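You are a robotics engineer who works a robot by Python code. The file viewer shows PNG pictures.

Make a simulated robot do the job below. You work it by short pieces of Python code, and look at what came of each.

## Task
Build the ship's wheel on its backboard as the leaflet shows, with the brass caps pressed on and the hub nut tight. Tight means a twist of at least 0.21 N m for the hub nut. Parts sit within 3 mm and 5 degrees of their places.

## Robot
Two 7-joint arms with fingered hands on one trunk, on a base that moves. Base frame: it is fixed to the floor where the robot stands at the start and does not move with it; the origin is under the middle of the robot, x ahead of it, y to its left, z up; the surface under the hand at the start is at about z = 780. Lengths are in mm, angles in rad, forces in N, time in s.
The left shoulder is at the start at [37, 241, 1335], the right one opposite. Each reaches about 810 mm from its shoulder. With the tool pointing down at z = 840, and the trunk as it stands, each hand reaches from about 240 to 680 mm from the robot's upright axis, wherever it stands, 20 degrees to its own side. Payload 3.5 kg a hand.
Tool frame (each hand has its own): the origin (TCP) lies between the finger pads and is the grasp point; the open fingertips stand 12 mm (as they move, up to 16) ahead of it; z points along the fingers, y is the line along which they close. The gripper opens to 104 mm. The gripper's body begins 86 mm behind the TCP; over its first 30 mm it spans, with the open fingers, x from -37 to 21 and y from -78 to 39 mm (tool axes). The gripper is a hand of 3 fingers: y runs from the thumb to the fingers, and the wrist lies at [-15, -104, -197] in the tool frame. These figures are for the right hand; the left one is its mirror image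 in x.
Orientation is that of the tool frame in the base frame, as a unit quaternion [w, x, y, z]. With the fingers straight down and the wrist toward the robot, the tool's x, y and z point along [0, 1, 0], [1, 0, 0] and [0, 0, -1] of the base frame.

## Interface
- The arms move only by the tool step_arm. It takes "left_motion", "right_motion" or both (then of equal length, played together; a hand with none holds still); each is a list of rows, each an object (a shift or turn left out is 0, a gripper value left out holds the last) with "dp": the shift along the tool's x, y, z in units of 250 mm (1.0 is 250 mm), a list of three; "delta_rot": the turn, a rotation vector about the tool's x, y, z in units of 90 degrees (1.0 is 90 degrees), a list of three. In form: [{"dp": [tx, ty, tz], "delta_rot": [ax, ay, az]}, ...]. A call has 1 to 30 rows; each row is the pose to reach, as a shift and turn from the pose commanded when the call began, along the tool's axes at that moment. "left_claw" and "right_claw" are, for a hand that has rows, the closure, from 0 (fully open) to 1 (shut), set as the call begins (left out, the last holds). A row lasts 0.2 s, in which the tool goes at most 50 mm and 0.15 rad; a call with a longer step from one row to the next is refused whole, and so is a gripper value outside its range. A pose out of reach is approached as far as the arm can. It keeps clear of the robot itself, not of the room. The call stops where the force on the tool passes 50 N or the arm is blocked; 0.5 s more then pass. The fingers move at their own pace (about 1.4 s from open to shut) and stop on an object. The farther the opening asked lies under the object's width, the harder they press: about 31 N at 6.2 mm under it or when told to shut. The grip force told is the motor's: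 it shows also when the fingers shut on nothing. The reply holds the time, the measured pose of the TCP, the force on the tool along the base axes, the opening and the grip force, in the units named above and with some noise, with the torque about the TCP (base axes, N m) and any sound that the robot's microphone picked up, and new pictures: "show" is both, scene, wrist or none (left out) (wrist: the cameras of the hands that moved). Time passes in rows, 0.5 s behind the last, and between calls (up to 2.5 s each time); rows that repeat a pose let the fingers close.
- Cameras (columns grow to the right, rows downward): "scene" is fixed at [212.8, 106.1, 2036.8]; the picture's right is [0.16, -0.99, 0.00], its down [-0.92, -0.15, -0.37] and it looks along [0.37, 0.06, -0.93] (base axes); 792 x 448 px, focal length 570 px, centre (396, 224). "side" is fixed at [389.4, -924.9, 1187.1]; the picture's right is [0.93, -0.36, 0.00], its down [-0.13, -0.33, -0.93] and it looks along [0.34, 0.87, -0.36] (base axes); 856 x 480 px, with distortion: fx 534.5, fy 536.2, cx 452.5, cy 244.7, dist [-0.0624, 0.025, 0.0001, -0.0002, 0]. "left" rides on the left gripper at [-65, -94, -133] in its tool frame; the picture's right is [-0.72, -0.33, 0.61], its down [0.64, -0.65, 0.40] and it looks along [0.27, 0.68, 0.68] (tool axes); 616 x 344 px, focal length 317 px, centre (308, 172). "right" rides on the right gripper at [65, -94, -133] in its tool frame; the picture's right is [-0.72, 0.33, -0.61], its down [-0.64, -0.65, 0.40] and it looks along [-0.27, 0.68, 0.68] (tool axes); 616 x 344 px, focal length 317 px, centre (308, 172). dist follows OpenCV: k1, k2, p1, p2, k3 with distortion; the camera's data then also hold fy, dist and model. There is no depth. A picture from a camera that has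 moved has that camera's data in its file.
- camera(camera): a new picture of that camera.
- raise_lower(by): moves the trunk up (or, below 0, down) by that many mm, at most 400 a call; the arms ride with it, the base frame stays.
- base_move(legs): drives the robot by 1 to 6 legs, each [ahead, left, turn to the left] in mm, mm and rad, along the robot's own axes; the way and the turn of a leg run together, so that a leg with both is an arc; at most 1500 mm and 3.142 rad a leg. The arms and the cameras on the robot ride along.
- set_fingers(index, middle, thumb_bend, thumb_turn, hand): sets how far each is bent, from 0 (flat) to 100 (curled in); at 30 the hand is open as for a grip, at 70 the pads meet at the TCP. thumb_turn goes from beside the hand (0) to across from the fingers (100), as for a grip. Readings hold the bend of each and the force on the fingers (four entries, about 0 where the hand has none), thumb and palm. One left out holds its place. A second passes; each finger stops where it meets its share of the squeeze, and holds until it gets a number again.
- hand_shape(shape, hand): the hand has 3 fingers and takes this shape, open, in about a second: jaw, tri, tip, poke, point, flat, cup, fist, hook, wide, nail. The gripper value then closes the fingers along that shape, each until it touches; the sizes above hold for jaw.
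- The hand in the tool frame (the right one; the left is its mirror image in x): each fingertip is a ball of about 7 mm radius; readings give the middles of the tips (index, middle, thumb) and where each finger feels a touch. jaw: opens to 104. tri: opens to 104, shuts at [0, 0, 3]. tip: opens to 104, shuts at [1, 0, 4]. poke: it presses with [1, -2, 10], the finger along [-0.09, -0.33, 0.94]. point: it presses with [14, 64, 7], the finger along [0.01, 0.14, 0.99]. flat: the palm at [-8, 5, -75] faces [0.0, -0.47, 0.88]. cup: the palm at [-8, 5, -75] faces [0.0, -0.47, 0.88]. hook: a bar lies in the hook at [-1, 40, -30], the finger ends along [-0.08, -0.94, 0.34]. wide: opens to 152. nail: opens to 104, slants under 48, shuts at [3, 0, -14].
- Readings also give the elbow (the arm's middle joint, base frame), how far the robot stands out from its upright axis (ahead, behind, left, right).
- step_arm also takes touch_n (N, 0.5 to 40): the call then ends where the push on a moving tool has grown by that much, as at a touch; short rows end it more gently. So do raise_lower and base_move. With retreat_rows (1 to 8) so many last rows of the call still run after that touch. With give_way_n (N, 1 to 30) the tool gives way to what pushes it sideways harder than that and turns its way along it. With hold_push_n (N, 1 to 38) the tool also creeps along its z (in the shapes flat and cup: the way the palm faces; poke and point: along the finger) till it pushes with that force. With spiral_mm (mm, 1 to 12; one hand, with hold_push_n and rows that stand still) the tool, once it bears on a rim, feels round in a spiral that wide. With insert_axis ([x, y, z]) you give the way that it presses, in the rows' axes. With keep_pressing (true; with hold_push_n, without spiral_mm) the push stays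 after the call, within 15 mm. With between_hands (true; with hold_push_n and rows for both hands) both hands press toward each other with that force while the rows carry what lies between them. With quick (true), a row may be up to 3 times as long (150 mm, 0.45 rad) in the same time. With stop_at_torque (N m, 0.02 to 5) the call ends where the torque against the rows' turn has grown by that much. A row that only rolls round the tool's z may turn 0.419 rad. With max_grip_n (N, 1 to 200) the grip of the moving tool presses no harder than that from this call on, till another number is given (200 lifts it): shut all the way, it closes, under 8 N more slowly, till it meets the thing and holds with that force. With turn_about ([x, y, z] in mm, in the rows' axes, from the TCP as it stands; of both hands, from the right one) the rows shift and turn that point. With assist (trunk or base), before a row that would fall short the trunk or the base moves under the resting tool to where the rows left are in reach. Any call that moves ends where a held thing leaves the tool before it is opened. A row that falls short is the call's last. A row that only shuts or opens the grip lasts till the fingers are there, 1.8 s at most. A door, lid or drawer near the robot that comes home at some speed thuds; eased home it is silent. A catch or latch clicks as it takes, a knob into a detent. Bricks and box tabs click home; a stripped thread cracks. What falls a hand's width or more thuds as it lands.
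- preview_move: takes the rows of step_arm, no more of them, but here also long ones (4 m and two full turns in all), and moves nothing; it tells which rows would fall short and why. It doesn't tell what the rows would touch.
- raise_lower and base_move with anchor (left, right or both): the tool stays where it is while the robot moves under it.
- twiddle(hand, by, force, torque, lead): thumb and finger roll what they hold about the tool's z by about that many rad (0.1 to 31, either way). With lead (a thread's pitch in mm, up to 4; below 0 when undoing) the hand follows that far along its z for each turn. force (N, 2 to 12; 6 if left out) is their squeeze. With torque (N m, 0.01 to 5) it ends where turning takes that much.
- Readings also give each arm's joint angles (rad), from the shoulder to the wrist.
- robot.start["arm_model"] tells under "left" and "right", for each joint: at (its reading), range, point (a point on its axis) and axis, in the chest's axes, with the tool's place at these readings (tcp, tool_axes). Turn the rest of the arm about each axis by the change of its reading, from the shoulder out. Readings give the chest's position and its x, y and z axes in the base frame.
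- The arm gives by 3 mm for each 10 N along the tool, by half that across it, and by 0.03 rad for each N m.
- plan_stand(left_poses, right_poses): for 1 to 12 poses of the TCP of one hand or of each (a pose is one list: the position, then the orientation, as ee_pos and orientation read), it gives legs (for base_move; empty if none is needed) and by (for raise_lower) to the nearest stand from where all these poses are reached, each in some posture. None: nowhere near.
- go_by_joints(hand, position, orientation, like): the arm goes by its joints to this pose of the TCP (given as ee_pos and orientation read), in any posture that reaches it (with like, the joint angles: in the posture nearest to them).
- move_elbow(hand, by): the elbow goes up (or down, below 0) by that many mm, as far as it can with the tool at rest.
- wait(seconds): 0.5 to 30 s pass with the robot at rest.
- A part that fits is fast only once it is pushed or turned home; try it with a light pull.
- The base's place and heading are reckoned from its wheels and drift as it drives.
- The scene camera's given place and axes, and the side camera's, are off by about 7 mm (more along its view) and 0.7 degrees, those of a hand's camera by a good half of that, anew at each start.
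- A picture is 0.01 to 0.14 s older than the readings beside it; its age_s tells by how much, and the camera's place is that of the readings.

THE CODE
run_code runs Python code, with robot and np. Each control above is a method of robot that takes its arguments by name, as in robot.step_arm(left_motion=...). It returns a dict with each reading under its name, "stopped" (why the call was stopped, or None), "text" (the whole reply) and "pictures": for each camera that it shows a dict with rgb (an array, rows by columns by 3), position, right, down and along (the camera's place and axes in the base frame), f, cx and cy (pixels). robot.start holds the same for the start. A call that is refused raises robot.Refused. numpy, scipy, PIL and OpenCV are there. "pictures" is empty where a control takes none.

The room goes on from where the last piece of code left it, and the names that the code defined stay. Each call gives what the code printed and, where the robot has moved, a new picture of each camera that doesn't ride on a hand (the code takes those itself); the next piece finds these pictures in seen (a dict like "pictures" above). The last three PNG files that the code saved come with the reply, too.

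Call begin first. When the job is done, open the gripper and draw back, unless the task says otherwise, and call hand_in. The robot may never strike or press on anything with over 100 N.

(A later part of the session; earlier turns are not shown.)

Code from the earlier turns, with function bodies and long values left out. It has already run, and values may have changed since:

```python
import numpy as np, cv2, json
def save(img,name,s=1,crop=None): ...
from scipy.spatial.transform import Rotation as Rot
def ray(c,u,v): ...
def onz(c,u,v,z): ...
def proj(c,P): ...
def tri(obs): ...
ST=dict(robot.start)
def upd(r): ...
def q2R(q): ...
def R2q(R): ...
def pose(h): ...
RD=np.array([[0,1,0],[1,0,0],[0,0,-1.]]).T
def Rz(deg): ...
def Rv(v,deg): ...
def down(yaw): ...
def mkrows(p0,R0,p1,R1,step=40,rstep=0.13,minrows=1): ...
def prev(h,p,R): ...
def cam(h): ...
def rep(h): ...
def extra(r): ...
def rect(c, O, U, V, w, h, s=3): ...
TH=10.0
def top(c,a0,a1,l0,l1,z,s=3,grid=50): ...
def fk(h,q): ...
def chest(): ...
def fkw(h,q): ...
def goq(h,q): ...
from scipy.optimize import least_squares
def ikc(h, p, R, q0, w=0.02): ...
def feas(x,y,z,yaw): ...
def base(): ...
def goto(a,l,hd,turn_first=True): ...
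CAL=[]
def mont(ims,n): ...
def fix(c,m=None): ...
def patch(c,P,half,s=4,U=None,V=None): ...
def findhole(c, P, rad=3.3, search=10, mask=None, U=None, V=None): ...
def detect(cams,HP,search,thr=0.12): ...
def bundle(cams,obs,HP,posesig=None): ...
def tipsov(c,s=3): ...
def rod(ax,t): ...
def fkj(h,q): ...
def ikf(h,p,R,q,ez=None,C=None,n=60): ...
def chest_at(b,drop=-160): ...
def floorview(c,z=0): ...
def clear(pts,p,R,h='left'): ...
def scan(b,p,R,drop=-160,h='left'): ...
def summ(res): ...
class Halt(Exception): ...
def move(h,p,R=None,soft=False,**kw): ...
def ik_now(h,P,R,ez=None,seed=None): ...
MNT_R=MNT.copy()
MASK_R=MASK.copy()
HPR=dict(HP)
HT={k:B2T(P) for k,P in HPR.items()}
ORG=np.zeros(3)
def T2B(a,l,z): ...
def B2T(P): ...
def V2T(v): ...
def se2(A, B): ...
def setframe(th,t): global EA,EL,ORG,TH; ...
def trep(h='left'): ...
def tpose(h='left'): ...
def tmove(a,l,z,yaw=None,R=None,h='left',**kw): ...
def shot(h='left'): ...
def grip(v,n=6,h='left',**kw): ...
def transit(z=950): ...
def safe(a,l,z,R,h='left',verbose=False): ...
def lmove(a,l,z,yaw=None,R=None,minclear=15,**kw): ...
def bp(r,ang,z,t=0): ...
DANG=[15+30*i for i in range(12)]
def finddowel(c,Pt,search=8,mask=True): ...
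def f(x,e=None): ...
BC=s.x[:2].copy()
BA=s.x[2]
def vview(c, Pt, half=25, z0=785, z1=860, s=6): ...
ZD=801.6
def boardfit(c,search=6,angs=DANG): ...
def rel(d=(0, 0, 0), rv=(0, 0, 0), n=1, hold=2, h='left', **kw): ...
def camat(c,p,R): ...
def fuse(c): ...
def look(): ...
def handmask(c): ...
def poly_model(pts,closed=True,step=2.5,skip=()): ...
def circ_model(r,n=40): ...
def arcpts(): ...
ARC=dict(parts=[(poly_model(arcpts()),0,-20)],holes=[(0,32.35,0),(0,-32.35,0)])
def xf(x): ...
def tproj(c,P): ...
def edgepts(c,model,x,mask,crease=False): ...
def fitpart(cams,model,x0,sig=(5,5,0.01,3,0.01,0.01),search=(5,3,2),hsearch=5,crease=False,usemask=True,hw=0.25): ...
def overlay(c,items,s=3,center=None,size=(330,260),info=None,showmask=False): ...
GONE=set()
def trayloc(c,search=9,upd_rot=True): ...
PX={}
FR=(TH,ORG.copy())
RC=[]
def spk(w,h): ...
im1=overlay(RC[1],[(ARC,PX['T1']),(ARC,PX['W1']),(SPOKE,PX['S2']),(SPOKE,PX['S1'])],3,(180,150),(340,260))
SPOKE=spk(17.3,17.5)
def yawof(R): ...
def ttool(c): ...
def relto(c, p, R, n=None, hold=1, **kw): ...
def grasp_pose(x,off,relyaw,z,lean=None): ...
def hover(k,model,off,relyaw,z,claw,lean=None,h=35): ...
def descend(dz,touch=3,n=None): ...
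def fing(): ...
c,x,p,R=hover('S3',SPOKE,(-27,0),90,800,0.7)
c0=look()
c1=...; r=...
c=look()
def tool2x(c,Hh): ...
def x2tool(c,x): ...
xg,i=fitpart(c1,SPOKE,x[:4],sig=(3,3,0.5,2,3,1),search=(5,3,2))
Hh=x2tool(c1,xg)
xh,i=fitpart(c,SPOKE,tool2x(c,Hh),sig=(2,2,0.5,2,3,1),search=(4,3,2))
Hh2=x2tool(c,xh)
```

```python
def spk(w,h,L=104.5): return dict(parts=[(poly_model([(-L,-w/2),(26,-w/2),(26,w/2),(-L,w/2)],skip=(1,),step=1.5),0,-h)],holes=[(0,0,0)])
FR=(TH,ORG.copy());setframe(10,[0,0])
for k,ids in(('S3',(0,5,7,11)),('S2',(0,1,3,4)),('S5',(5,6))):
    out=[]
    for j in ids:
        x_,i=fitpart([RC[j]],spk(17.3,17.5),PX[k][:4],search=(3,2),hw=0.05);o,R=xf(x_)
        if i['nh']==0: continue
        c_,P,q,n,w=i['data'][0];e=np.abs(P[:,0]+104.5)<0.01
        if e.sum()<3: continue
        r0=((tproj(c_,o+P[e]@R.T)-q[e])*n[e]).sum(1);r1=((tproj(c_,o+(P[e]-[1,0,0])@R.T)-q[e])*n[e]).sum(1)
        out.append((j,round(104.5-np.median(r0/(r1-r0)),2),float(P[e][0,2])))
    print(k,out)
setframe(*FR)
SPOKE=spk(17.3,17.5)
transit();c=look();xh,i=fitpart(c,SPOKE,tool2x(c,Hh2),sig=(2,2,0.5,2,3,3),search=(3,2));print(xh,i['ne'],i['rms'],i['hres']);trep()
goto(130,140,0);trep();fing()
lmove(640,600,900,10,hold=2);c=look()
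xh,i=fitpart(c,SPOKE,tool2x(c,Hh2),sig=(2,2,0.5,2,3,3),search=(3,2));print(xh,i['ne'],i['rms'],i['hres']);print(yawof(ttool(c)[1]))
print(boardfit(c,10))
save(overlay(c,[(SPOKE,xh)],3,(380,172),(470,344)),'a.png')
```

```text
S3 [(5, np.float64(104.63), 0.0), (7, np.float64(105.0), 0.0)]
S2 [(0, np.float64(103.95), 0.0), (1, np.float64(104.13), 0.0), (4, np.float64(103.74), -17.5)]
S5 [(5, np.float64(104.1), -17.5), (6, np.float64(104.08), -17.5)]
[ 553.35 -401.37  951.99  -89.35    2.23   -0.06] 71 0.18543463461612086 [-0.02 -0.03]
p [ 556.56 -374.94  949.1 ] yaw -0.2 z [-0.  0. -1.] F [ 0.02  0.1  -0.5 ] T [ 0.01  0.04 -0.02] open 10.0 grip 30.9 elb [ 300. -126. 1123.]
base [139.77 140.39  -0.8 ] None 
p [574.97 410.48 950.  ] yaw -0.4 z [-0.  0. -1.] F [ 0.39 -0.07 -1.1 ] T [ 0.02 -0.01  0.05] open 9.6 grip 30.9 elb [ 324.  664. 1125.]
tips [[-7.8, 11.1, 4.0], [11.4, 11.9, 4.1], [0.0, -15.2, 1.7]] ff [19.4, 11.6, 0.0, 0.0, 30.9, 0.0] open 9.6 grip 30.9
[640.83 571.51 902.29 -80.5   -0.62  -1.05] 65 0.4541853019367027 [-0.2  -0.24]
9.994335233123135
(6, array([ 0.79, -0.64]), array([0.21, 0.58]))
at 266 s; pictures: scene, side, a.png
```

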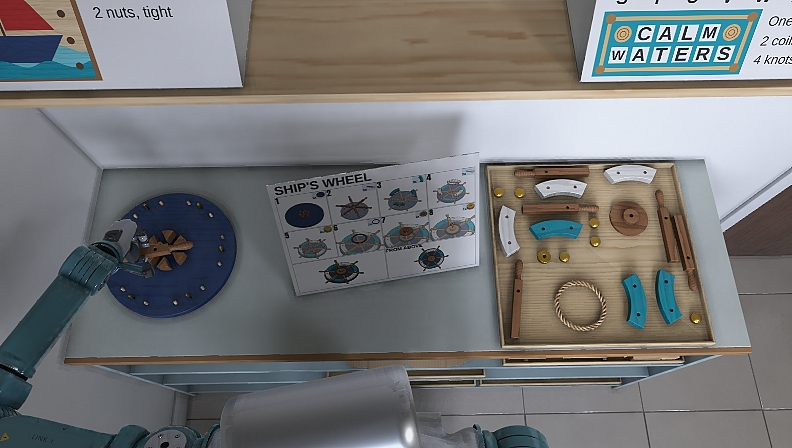

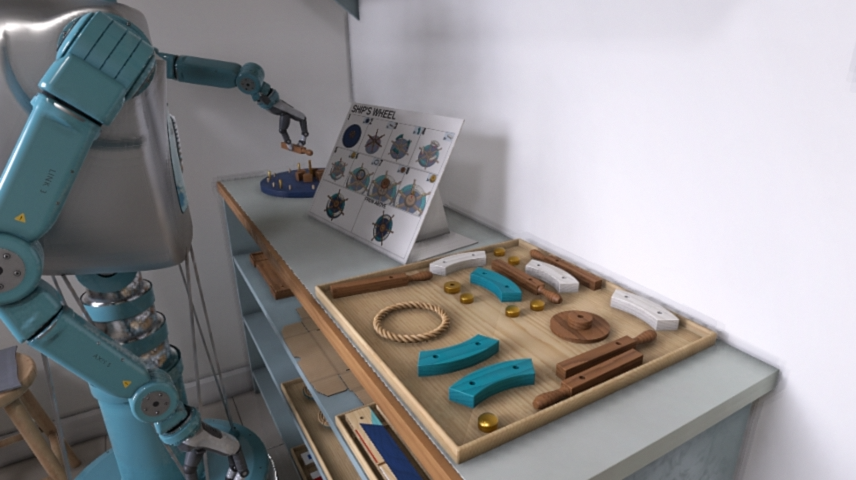

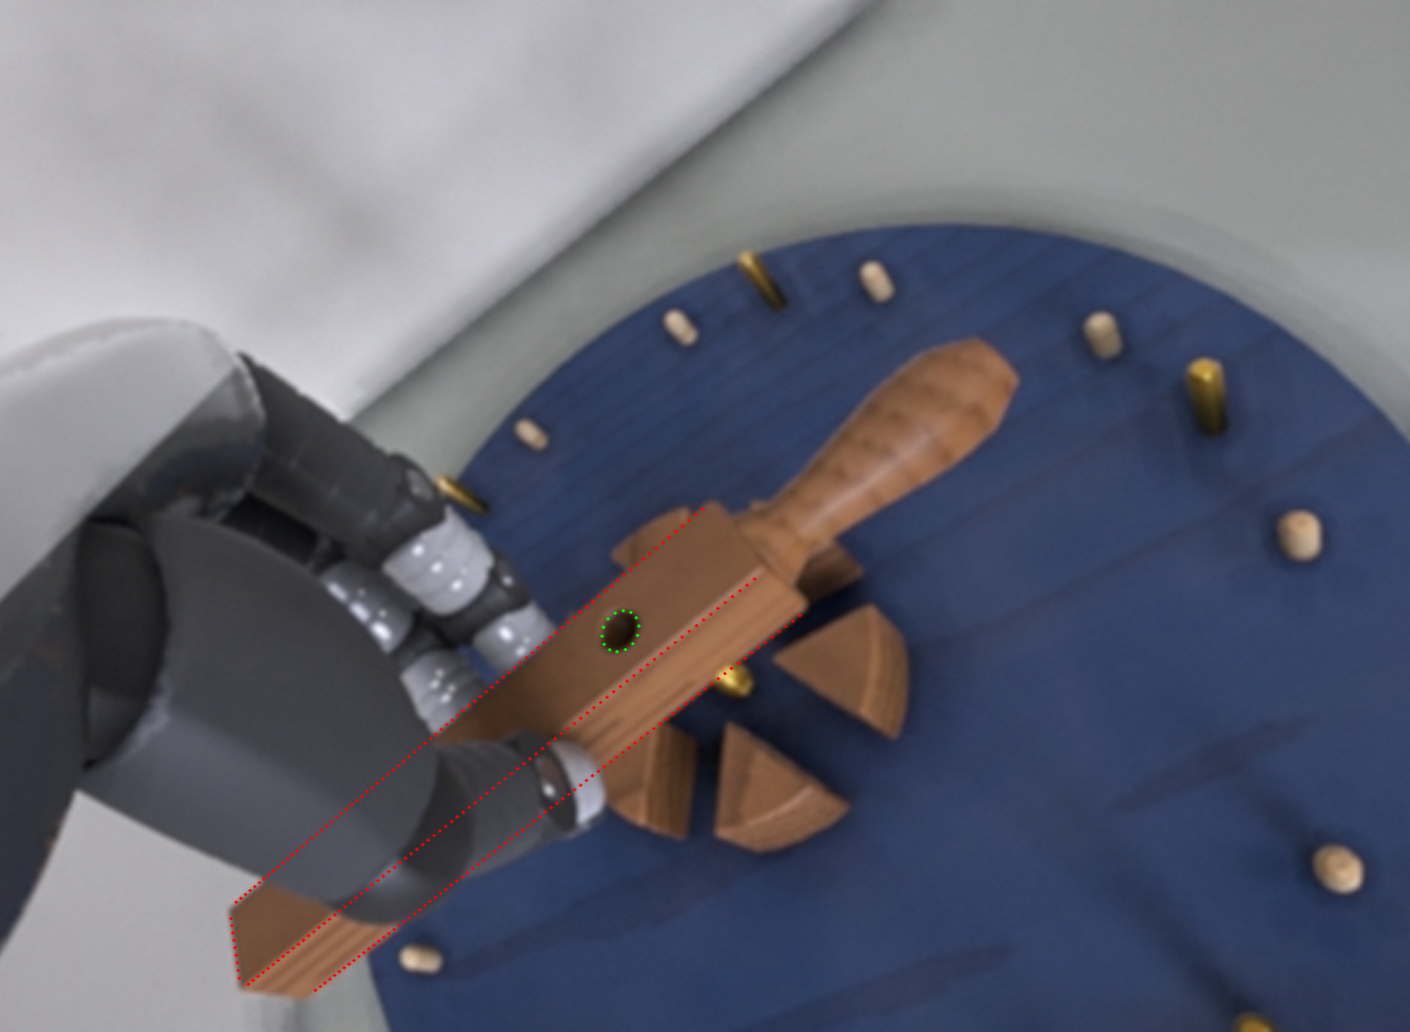

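```python
SPOKE=spk(17.3,17.5,104.3)
ZT=813.0
PLACED={}   # name -> list of hole points in the table frame
def wedge_model():
    parts=[]
    for k in range(6):
        an=np.radians(60*k);ro=46.0;hw=9.8;a0=np.radians(30)-np.arcsin(hw/ro)
        pts=[(hw/np.sin(np.radians(30)),0)]+[(ro*np.cos(t),ro*np.sin(t)) for t in np.linspace(-a0,a0,8)]
        pts=np.array(pts)@Rz(60*k)[:2,:2].T
        parts.append((poly_model(pts,step=1.5),0,None))
    return dict(parts=parts,holes=[])
WEDGE=wedge_model();COVERED=set()
def boardobs(c,search=6,hsearch=5):
    m=cv2.dilate(handmask(c),np.ones((9,9)));ob=[]
    for an in DANG:
        if an in COVERED: continue
        P=bp(125.2,an,ZD);uv=tproj(c,P)[0]
        if not(0<uv[0]<616 and 0<uv[1]<344) or m[int(uv[1]),int(uv[0])]: continue
        d=finddowel(c,P,search,mask=False)
        if d and 60<d[1]<135: ob.append((an,P,d[0]))
    for k,hs in PLACED.items():
        for j,P in enumerate(hs):
            uv=tproj(c,P)[0]
            if not(0<uv[0]<616 and 0<uv[1]<344) or m[int(uv[1]),int(uv[0])]: continue
            d=findhole(c,T2B(*P),3.7,hsearch,m)
            if d and d['score']>0.1: ob.append((k+str(j),np.array(P),d['uv']))
    return ob
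def boardloc(c,search=6,sig=(8,8,0.6,0.5),apply=True):
    ob=boardobs(c,search,search)
    if not ob: print('boardloc: nothing');return None
    P=np.array([o[1] for o in ob]);uv=np.array([o[2] for o in ob]);C0=np.r_[BC,0]
    def f(y): return np.r_[((tproj(c,(P-C0)@Rz(y[3]).T+C0+y[:3])-uv)/0.35).ravel(),y/np.array(sig)]
    s=least_squares(f,np.zeros(4),loss='cauchy');y=s.x
    res=s.fun[:-4].reshape(-1,2)*0.35
    print('boardloc',[o[0] for o in ob],'y',y,'res',np.linalg.norm(res,axis=1).round(1))
    if apply:
        o=T2B(*(C0+[y[0],y[1],0]));th=TH+y[3];setframe(th,(o-Rz(th)@C0)[:2])
        c['position']=c['position']-[0,0,y[2]];c['tool']=(c['tool'][0]-[0,0,y[2]],c['tool'][1])
    return y
def tool_for(Hh,x):
    o,Rp=xf(list(x)+[0]*(6-len(x)));R=Rp@Hh[1].T;return o-R@Hh[0],R
boardloc(c,10)
xh,i=fitpart(c,SPOKE,tool2x(c,Hh2),sig=(2,2,0.5,2,2,1),search=(3,2));Hh=x2tool(c,xh);print(xh,Hh[0])
xh[4]=0;xh[5]=0;Hh=x2tool(c,xh)
xt=np.r_[bp(125,-90,ZT+33),-90+BA]
p,R=tool_for(Hh,xt);lmove(p[0],p[1],890,R=R);lmove(*p,R=R,step=15,hold=2);c=look()
boardloc(c,5)
xh,i=fitpart(c,SPOKE,tool2x(c,Hh),sig=(2,2,0.5,2,2,1),search=(3,2));print(xh,'target',xt,i['ne'],i['rms'],i['hres'])
save(overlay(c,[(SPOKE,xh),(WEDGE,np.r_[BC,821,BA])],3,(380,172),(470,344)),'a.png')
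```

```text
boardloc [15, 225, 255, 285, 315, 345] y [-0.11 -0.89  0.67  0.33] res [0.1 0.1 0.  0.1 0.  0.1]
[640.94 572.65 901.45 -80.72  -0.54  -0.87] [-27.26  -3.38  -4.05]
boardloc [255] y [ 0.24  1.65  0.   -0.  ] res [0.]
[671.92 459.98 847.54 -90.55  -0.92  -0.98] target [674.04 462.74 846.   -90.02] 68 0.24968105271439486 [-0.18 -0.29]
at 269 s; pictures: scene, side, a.png
```

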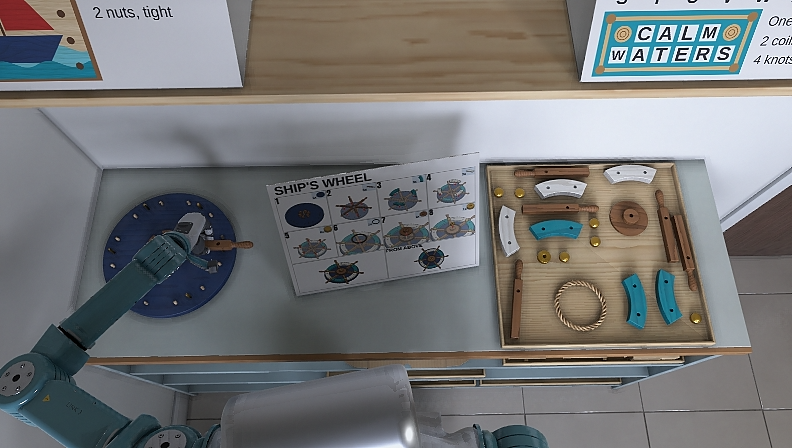

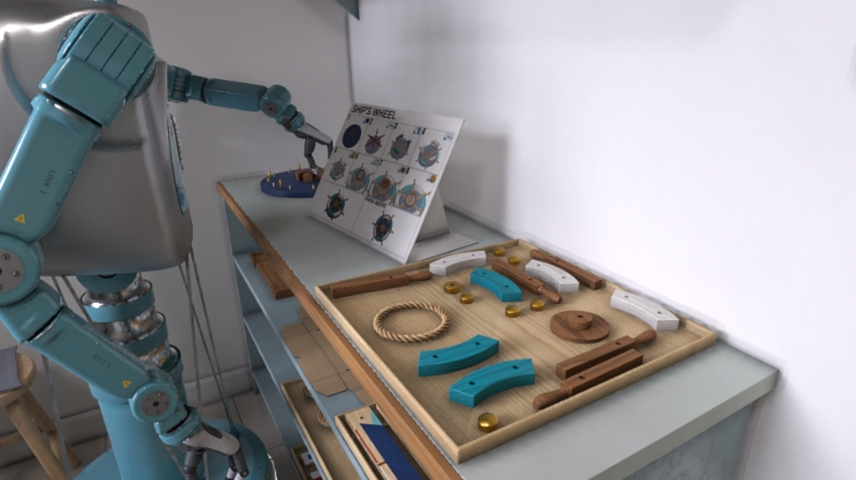

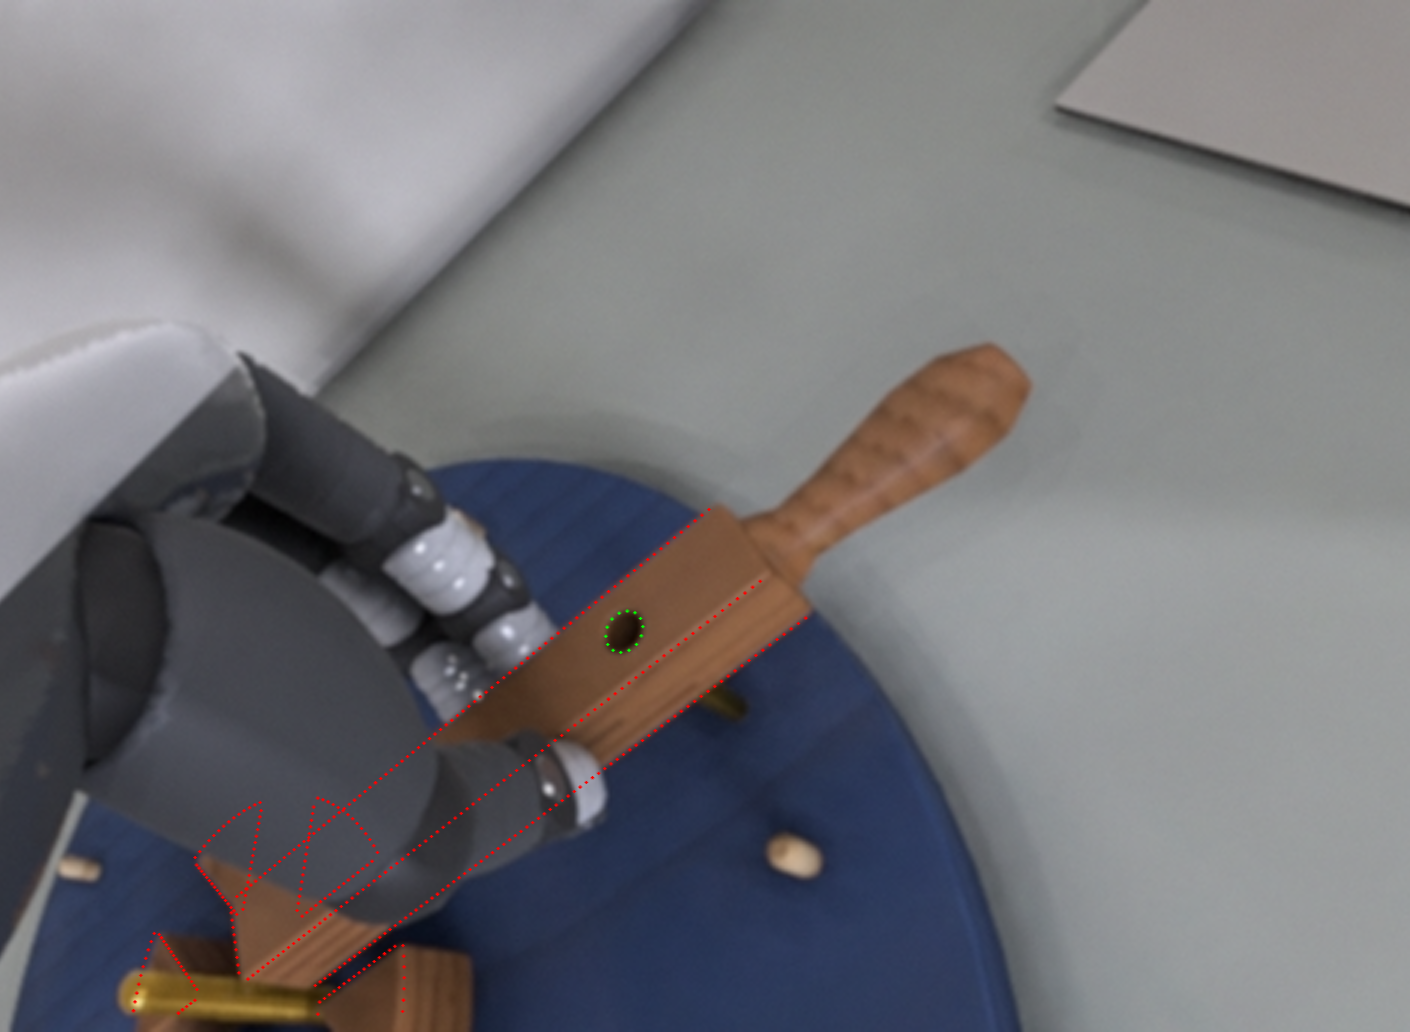

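```python
def inhand(c,model,Hh,zt,sig=(2,2,0.25,1.5,1.0,0.7),**kw):
    H=(np.array([Hh[0][0],Hh[0][1],zt]),Hh[1]);x0=tool2x(c,H)
    x,i=fitpart(c,model,x0,sig=sig,search=(3,2),**kw);print('inhand',x,'ne',i['ne'],'nh',i['nh'],'rms %.2f'%i['rms'])
    return x,x2tool(c,x)
def correct(c,xh,xt,level=False,**kw):
    # move so that the held part goes from xh to xt (yaw and position only, unless level)
    xt=np.array(list(xt)+[0]*(6-len(xt)),float)
    if not level: xt[4:]=xh[4:]
    p,R=tool_for(x2tool(c,xh),xt);print('corr',(xt-xh)[:4]);return relto(c,p,R,**kw)
xh,Hh=inhand(c,SPOKE,Hh,-2.8)
correct(c,xh,xt,hold=2);c=look();boardloc(c,4)
xh,Hh=inhand(c,SPOKE,Hh,-2.8);print(xh[:4]-xt)
save(overlay(c,[(SPOKE,xh),(WEDGE,np.r_[BC,821,BA])],3,(330,250),(330,190)),'a.png')
```

```text
inhand [672.97 460.43 846.03 -90.18  -1.69  -0.39] ne 68 nh 1 rms 0.39
corr [ 1.07  2.32 -0.03  0.16]
boardloc [255] y [-0.19 -0.42 -0.   -0.  ] res [0.]
inhand [675.13 463.33 847.32 -86.6   -1.75   0.18] ne 66 nh 1 rms 0.33
[1.09 0.58 1.32 3.41]
at 270 s; pictures: scene, side, a.png
```

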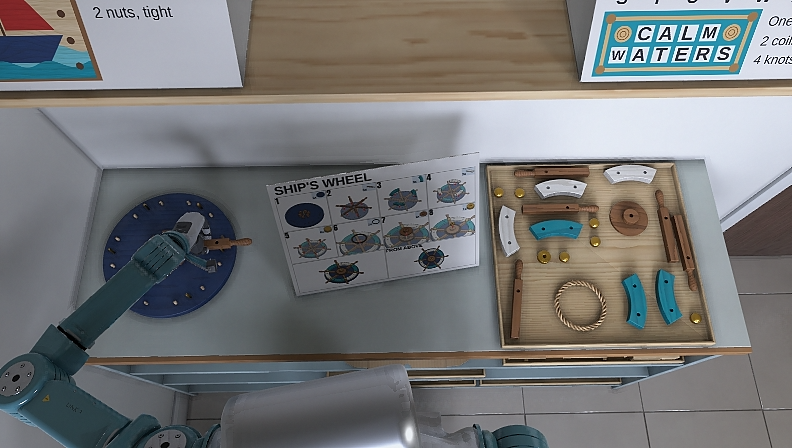

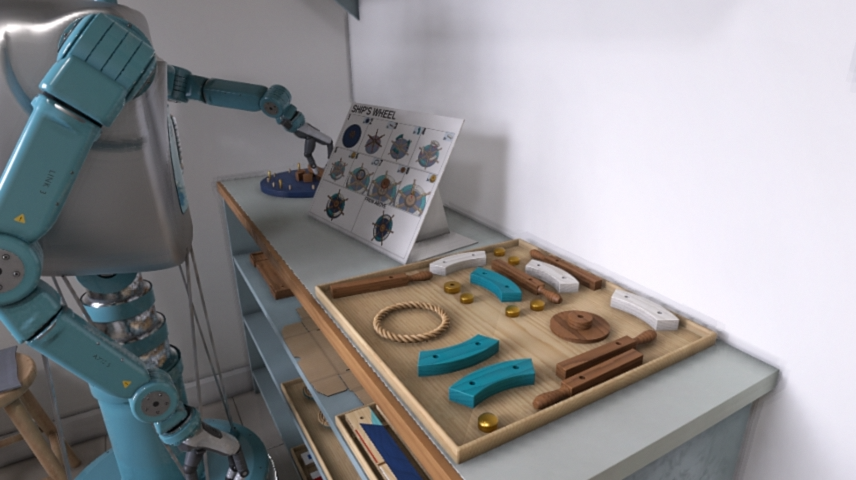

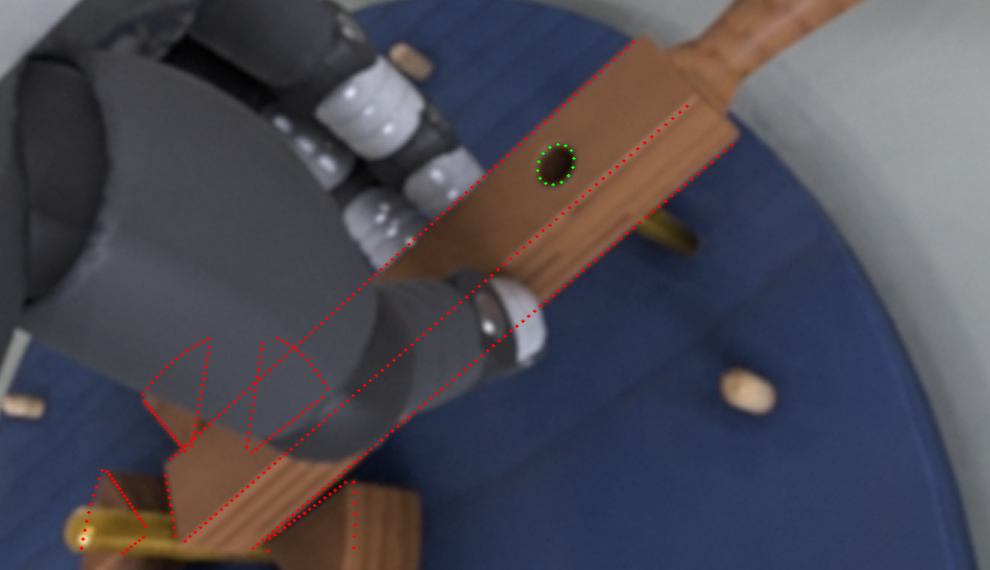

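```python
def relang(c,x):
    H=x2tool(c,x);M=RD@H[1];yaw=np.degrees(np.arctan2(M[1,0],M[0,0]));return np.r_[H[0],yaw,np.degrees(Rot.from_matrix(Rz(-yaw)@M).as_rotvec())[:2]]
fing();trep();print(relang(c,xh))
for k in range(3):
    upd(robot.wait(seconds=1.0));c=look();xh,Hh=inhand(c,SPOKE,Hh,-2.8);print(relang(c,xh));fing()
```

```text
tips [[-3.1, 11.8, 4.0], [11.1, 10.5, 5.0], [-1.2, -15.3, 1.4]] ff [20.3, 9.8, 0.0, 0.0, 30.1, 0.0] open 10.0 grip 30.9
p [676.08 490.73 843.5 ] yaw 0.8 z [-0.01  0.   -1.  ] F [-0.62  0.52 -0.4 ] T [-0.01  0.    0.  ] open 10.0 grip 30.9 elb [ 341.  647. 1088.]
[-26.91  -1.93  -3.93 -87.36  -1.48   0.19]
inhand [675.37 463.34 847.08 -86.38  -2.03   0.31] ne 77 nh 1 rms 0.36
[-26.85  -1.69  -3.58 -87.13  -1.78   0.32]
tips [[-3.1, 11.8, 4.0], [11.1, 10.5, 5.0], [-1.2, -15.3, 1.4]] ff [20.2, 9.9, 0.0, 0.0, 30.1, 0.0] open 10.0 grip 30.8
inhand [675.4  463.42 846.91 -86.61  -2.33   0.44] ne 77 nh 1 rms 0.35
[-26.77  -1.66  -3.4  -87.37  -2.08   0.45]
tips [[-4.1, 12.1, 3.6], [11.1, 10.5, 5.0], [-1.2, -15.3, 1.4]] ff [20.1, 10.1, 0.0, 0.0, 30.3, 0.0] open 10.0 grip 30.9
inhand [673.89 463.72 846.34 -87.11  -2.23   0.24] ne 72 nh 1 rms 0.69
[-26.45  -3.16  -2.87 -87.86  -1.97   0.25]
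tips [[-5.9, 10.7, 3.7], [11.6, 12.0, 4.5], [-0.2, -15.7, 2.8]] ff [18.3, 11.5, 0.1, 0.1, 29.9, 0.1] open 9.5 grip 31.4
at 273 s; pictures: scene, side
```

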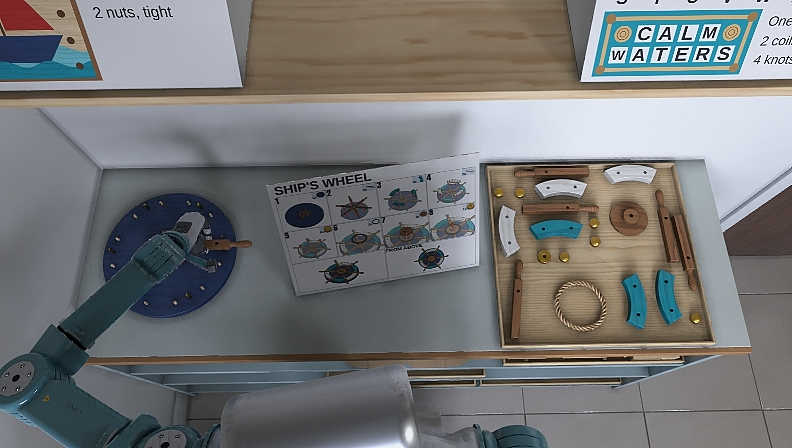

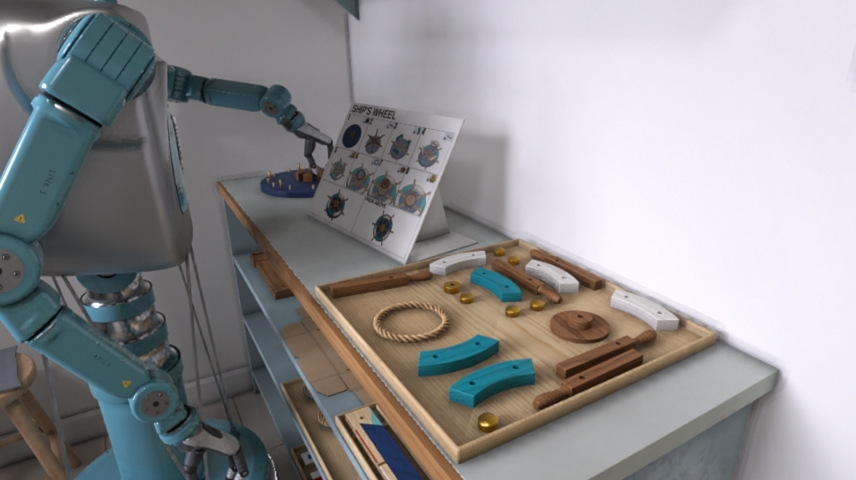

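```python
def watch(n,model,zt,dt=1.0):
    global Hh,c,xh
    for k in range(n):
        upd(robot.wait(seconds=dt));c=look()
        x0=tool2x(c,(np.array([Hh[0][0],Hh[0][1],zt]),Hh[1]));x0[4]=0;x0[5]=0
        xh,i=fitpart(c,model,x0,sig=(2,2,0.25,3,1.0,0.7),search=(9,5,3,2));Hh=x2tool(c,xh)
        print(relang(c,xh),round(i['rms'],2),ST['left_fingertips'],ST['left_finger forces'][:2],ST['left_opening'],ST['left_gripper_force'])
watch(2,SPOKE,-2.8)
r=grip(1.0,5,max_grip_n=12);print(extra(r))
watch(8,SPOKE,-2.8)
save(overlay(c,[(SPOKE,xh),(WEDGE,np.r_[BC,821,BA])],3,(330,250),(330,190)),'a.png')
```

```text
[-26.62  -3.49  -3.44 -90.32  -0.95   0.  ] 0.38 [[-5.9, 10.7, 3.7], [11.6, 12.0, 4.5], [-0.2, -15.7, 2.8]] [18.3, 11.6] 9.5 31.1
[-26.71  -3.45  -3.53 -90.14  -0.89  -0.03] 0.37 [[-5.9, 10.7, 3.7], [11.6, 12.0, 4.5], [-0.2, -15.7, 2.8]] [18.3, 11.5] 9.6 31.0
left joints allow a turn about the tool's z of: [2.269, -2.967]
[-26.64  -4.99  -3.08 -91.8   -0.14   0.11] 0.31 [[-5.9, 10.7, 3.7], [9.4, 12.2, 5.4], [0.3, -17.5, 2.4]] [7.5, 4.4] 11.9 11.8
[-26.94  -4.91  -3.13 -90.91  -0.03   1.12] 0.28 [[-6.0, 10.4, 4.5], [9.4, 12.2, 5.4], [0.3, -17.5, 2.4]] [7.2, 4.3] 11.4 12.7
[-27.02  -4.8   -3.14 -90.74  -0.1    1.09] 0.3 [[-6.0, 10.4, 4.5], [9.4, 12.2, 5.4], [0.3, -17.5, 2.4]] [7.6, 4.1] 11.4 11.7
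[-27.37  -3.98  -3.21 -89.58  -0.06   0.48] 0.32 [[-6.0, 11.6, 3.9], [9.4, 12.2, 5.4], [-0.4, -16.5, 2.5]] [7.8, 3.6] 11.5 12.4
[-27.26  -3.58  -3.17 -89.    -0.05   0.76] 0.32 [[-6.0, 11.6, 3.9], [11.3, 12.2, 3.5], [-0.4, -16.5, 2.5]] [8.1, 3.3] 11.5 12.3
[-26.83  -3.61  -3.17 -90.35  -0.58  -0.54] 0.36 [[-6.5, 12.1, 4.3], [11.5, 12.3, 4.1], [-0.3, -16.2, 2.8]] [8.1, 3.4] 11.0 11.6
[-26.84  -3.64  -3.21 -90.37  -0.6   -0.57] 0.37 [[-6.5, 12.1, 4.3], [11.5, 12.3, 4.1], [-0.3, -16.2, 2.8]] [8.0, 3.4] 11.0 12.0
[-26.83  -3.62  -3.18 -90.38  -0.56  -0.56] 0.36 [[-6.5, 12.1, 4.3], [11.5, 12.3, 4.1], [-0.3, -16.2, 2.8]] [8.0, 3.4] 11.0 11.7
at 284 s; pictures: scene, side, a.png
```

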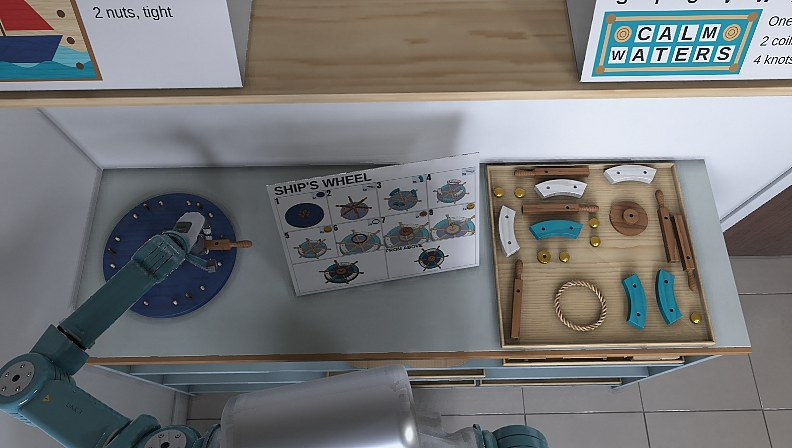

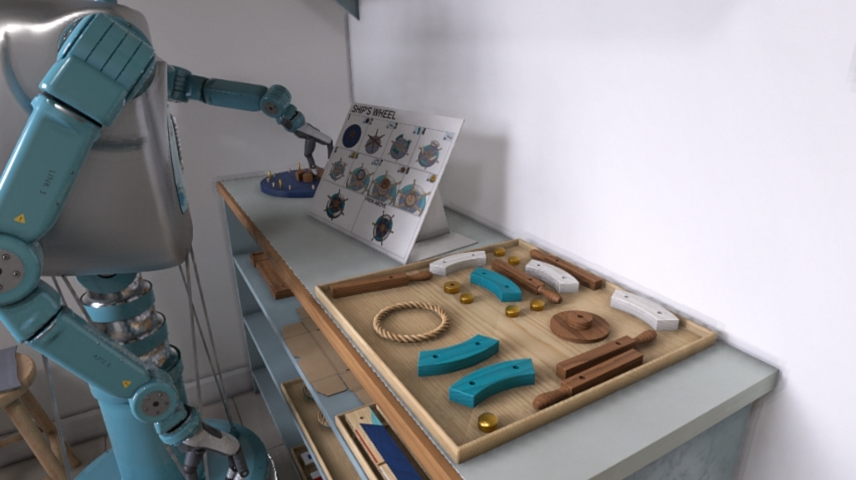

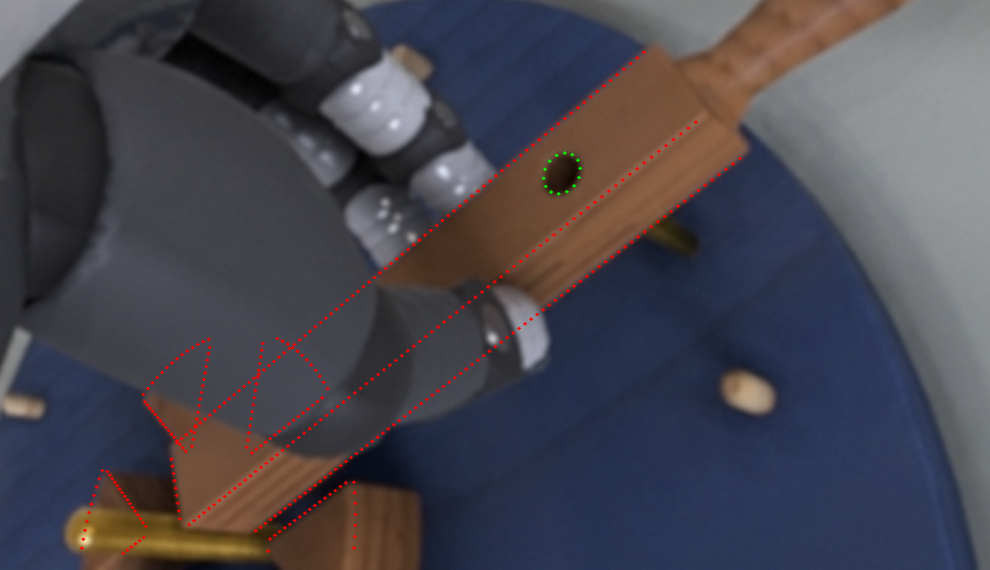

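```python
def inhand(c,model,Hh,zt,sig=(2,2,0.25,3,1.0,0.7),pr=False,**kw):
    H=(np.array([Hh[0][0],Hh[0][1],zt]),Hh[1]);x0=tool2x(c,H);x0[4]*=0.5;x0[5]*=0.5
    x,i=fitpart(c,model,x0,sig=sig,search=(9,5,3,2),**kw);print('inhand',x,'ne',i['ne'],'nh',i['nh'],'rms %.2f'%i['rms'])
    return x,x2tool(c,x)
def align(model,xt,zt,tol=0.7,atol=0.5,n=3,**kw):
    global Hh,c,xh
    for k in range(n+1):
        c=look();boardloc(c,4);xh,Hh=inhand(c,model,Hh,zt,**kw);e=xh[:4]-xt[:4];e[3]=(e[3]+180)%360-180
        if(np.linalg.norm(e[:2])<tol and abs(e[3])<atol) or k==n: print('aligned',e);return e
        correct(c,xh,xt,hold=1)
e=align(SPOKE,xt,-3)
r=descend(xh[2]-ZT+1,touch=3,n=14);trep();c=look();xh,Hh=inhand(c,SPOKE,Hh,-3,sig=(2,2,0.25,3,1,2));fing()
save(overlay(c,[(SPOKE,xh),(WEDGE,np.r_[BC,821,BA])],3,(330,250),(330,190)),'a.png')
```

```text
boardloc [255] y [-0.06  0.02 -0.   -0.  ] res [0.]
inhand [673.43 463.26 846.85 -89.66  -0.95  -0.63] ne 70 nh 1 rms 0.34
corr [ 0.61 -0.51 -0.85 -0.36]
boardloc [255] y [-0.3  -1.12 -0.   -0.  ] res [0.]
inhand [674.56 463.52 846.06 -89.67  -0.96  -0.61] ne 70 nh 1 rms 0.34
corr [-0.52 -0.78 -0.06 -0.35]
boardloc [255] y [0.45 0.98 0.   0.  ] res [0.]
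inhand [673.51 462.65 845.49 -90.17  -0.86  -0.73] ne 70 nh 1 rms 0.32
aligned [-0.53 -0.1  -0.51 -0.15]
TOUCH
p [676.27 488.98 828.2 ] yaw 0.2 z [-0.01 -0.   -1.  ] F [-0.91  0.57 -0.4 ] T [ 0.03  0.05 -0.01] open 11.0 grip 12.0 elb [ 342.  648. 1086.]
p [676.27 488.98 828.2 ] yaw 0.2 z [-0.01 -0.   -1.  ] F [-0.91  0.57 -0.4 ] T [ 0.03  0.05 -0.01] open 11.0 grip 12.0 elb [ 342.  648. 1086.]
inhand [672.28 462.15 831.85 -89.74  -1.54  -1.03] ne 61 nh 1 rms 0.44
tips [[-6.0, 10.3, 4.2], [11.5, 12.3, 4.1], [-0.3, -16.2, 2.8]] ff [7.8, 3.4, 0.1, 0.1, 12.4, 0.0] open 11.0 grip 12.0
at 287 s; pictures: scene, side, a.png
```

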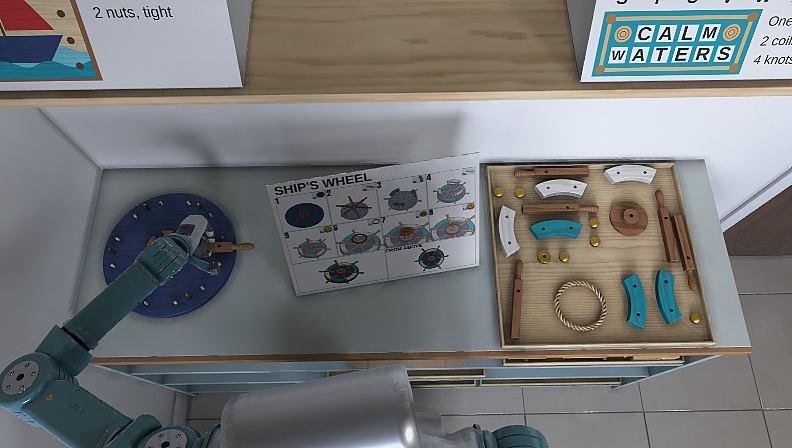

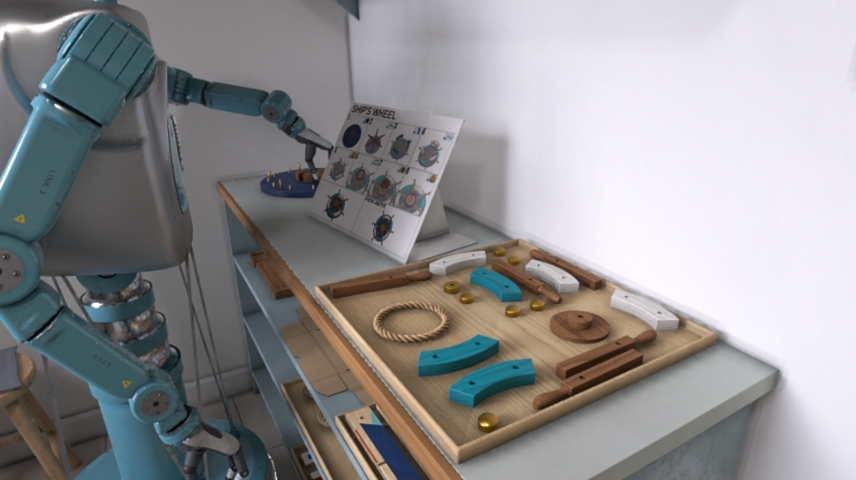

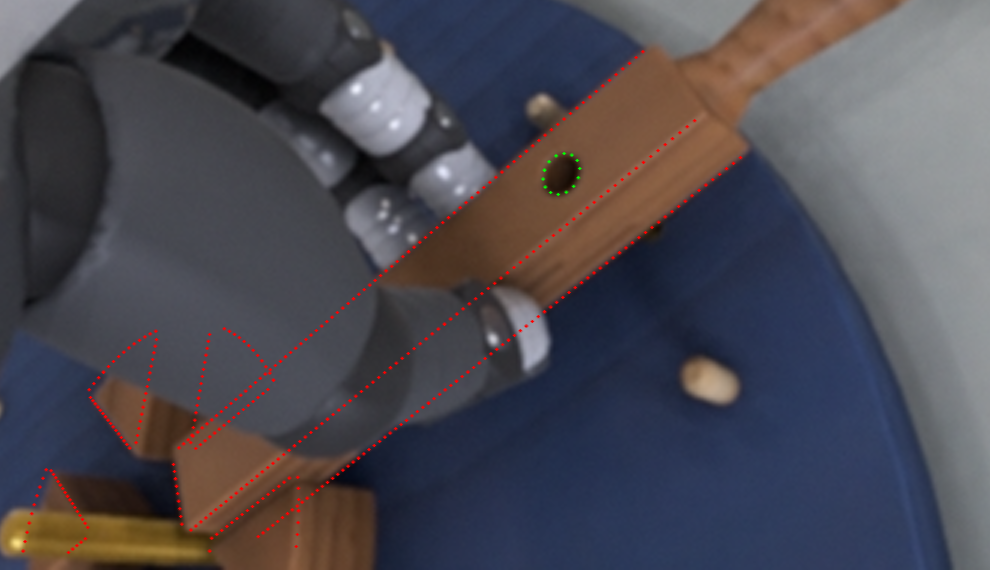

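```python
r=descend(20,touch=7,n=10);trep();upd(robot.wait(seconds=0.5));trep();c=look();boardloc(c,4,apply=False);xh,Hh=inhand(c,SPOKE,Hh,-3,sig=(2,2,0.5,3,1,2));fing()
save(overlay(c,[(SPOKE,xh),(WEDGE,np.r_[BC,821,BA])],3,(330,250),(330,190)),'a.png')
```

```text
TOUCH
p [677.18 488.41 813.  ] yaw 0.2 z [-0.01 -0.   -1.  ] F [-0.21 -0.06  1.7 ] T [-0.01  0.01 -0.03] open 12.3 grip 11.7 elb [ 341.  644. 1076.]
p [677.18 488.41 813.  ] yaw 0.2 z [-0.01 -0.   -1.  ] F [-0.21 -0.06  1.7 ] T [-0.01  0.01 -0.03] open 12.3 grip 11.7 elb [ 341.  644. 1076.]
p [677.07 488.33 813.  ] yaw 0.2 z [-0.01 -0.   -1.  ] F [-1.    0.08  1.1 ] T [-0.03 -0.04 -0.02] open 12.3 grip 12.2 elb [ 341.  644. 1076.]
boardloc [255, 285] y [-0.45  0.17  0.54  0.03] res [0.1 0.2]
inhand [671.58 459.87 818.69 -90.02  -0.76  -0.51] ne 67 nh 1 rms 0.28
tips [[-6.0, 10.3, 4.2], [11.5, 12.3, 4.1], [-0.7, -15.8, 2.3]] ff [8.1, 3.9, 0.0, 0.0, 12.6, 0.0] open 12.3 grip 12.2
at 290 s; pictures: scene, side, a.png
```

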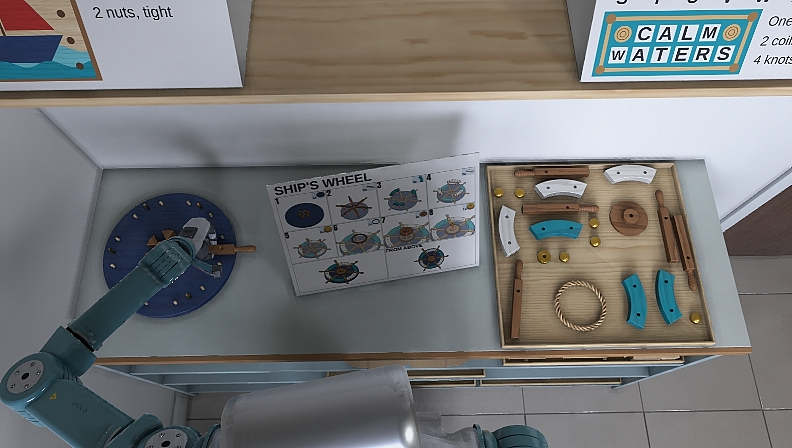

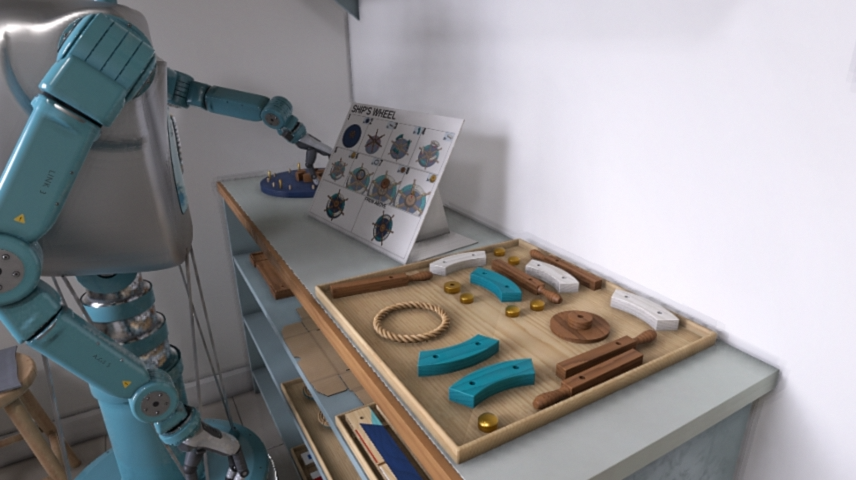

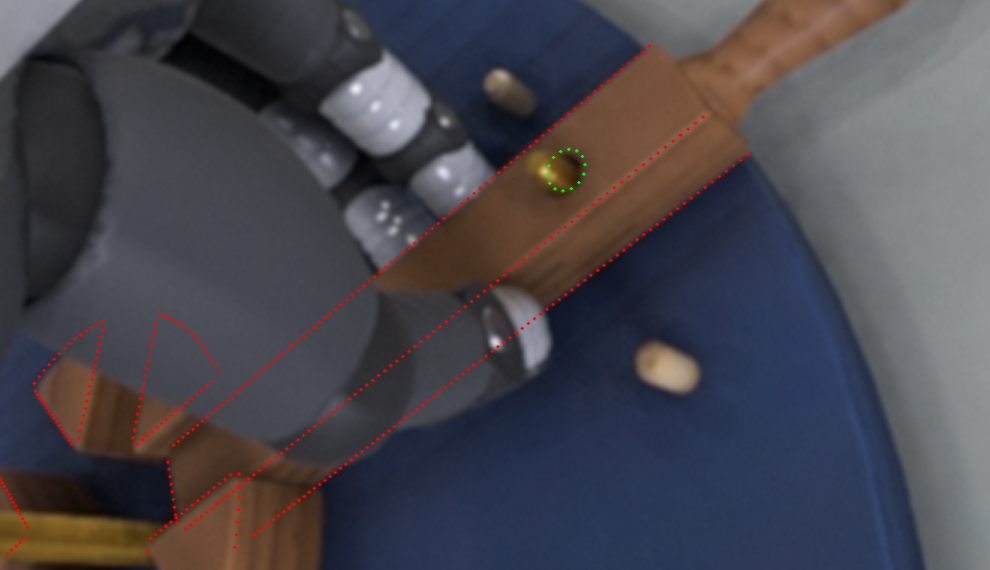

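```python
r=grip(0.7,4);print(extra(r));fing()
c0=look()
rel((0,0,35),n=4,hold=0);lmove(650,540,880,0,hold=2);c=look();boardloc(c,5)
c2s=[c]
lmove(640,520,870,-40,hold=2);c=look();boardloc(c,5);c2s.append(c)
x,i=fitpart(c2s,dict(parts=SPOKE['parts'],holes=[]),np.r_[bp(125,-90,814),-90],sig=(1,1,3,1,1,1),search=(4,2),crease=False);print(x,i['ne'],i['rms'])
save(np.hstack([overlay(c,[(SPOKE,np.r_[bp(125,-90,814),-90])],3,(430,200),(260,240)) for c in c2s]),'a.png')
save(mont([vview(c,bp(125,-90,0),20,785,835,8) for c in c2s],2),'b.png')
```

```text
left joints allow a turn about the tool's z of: [2.094, -2.793]
tips [[-5.9, 22.1, 3.9], [10.9, 23.1, 3.5], [-0.1, -24.9, 3.9]] ff [0.1, 0.1, 0.1, 0.0, 0.0, 0.1] open 30.0 grip 0.0
boardloc [75, 225, 255, 285, 315, 345] y [-1.13 -0.24  2.03 -0.09] res [0.4 0.  0.1 0.  0.1 0. ]
boardloc [225, 255, 285] y [ 1.48  0.1   1.52 -0.08] res [0.1 0.1 0.2]
[670.78 459.81 819.2  -89.2   -3.61   1.04] 270 0.2836301313265381
at 297 s; pictures: scene, side, a.png, b.png
```

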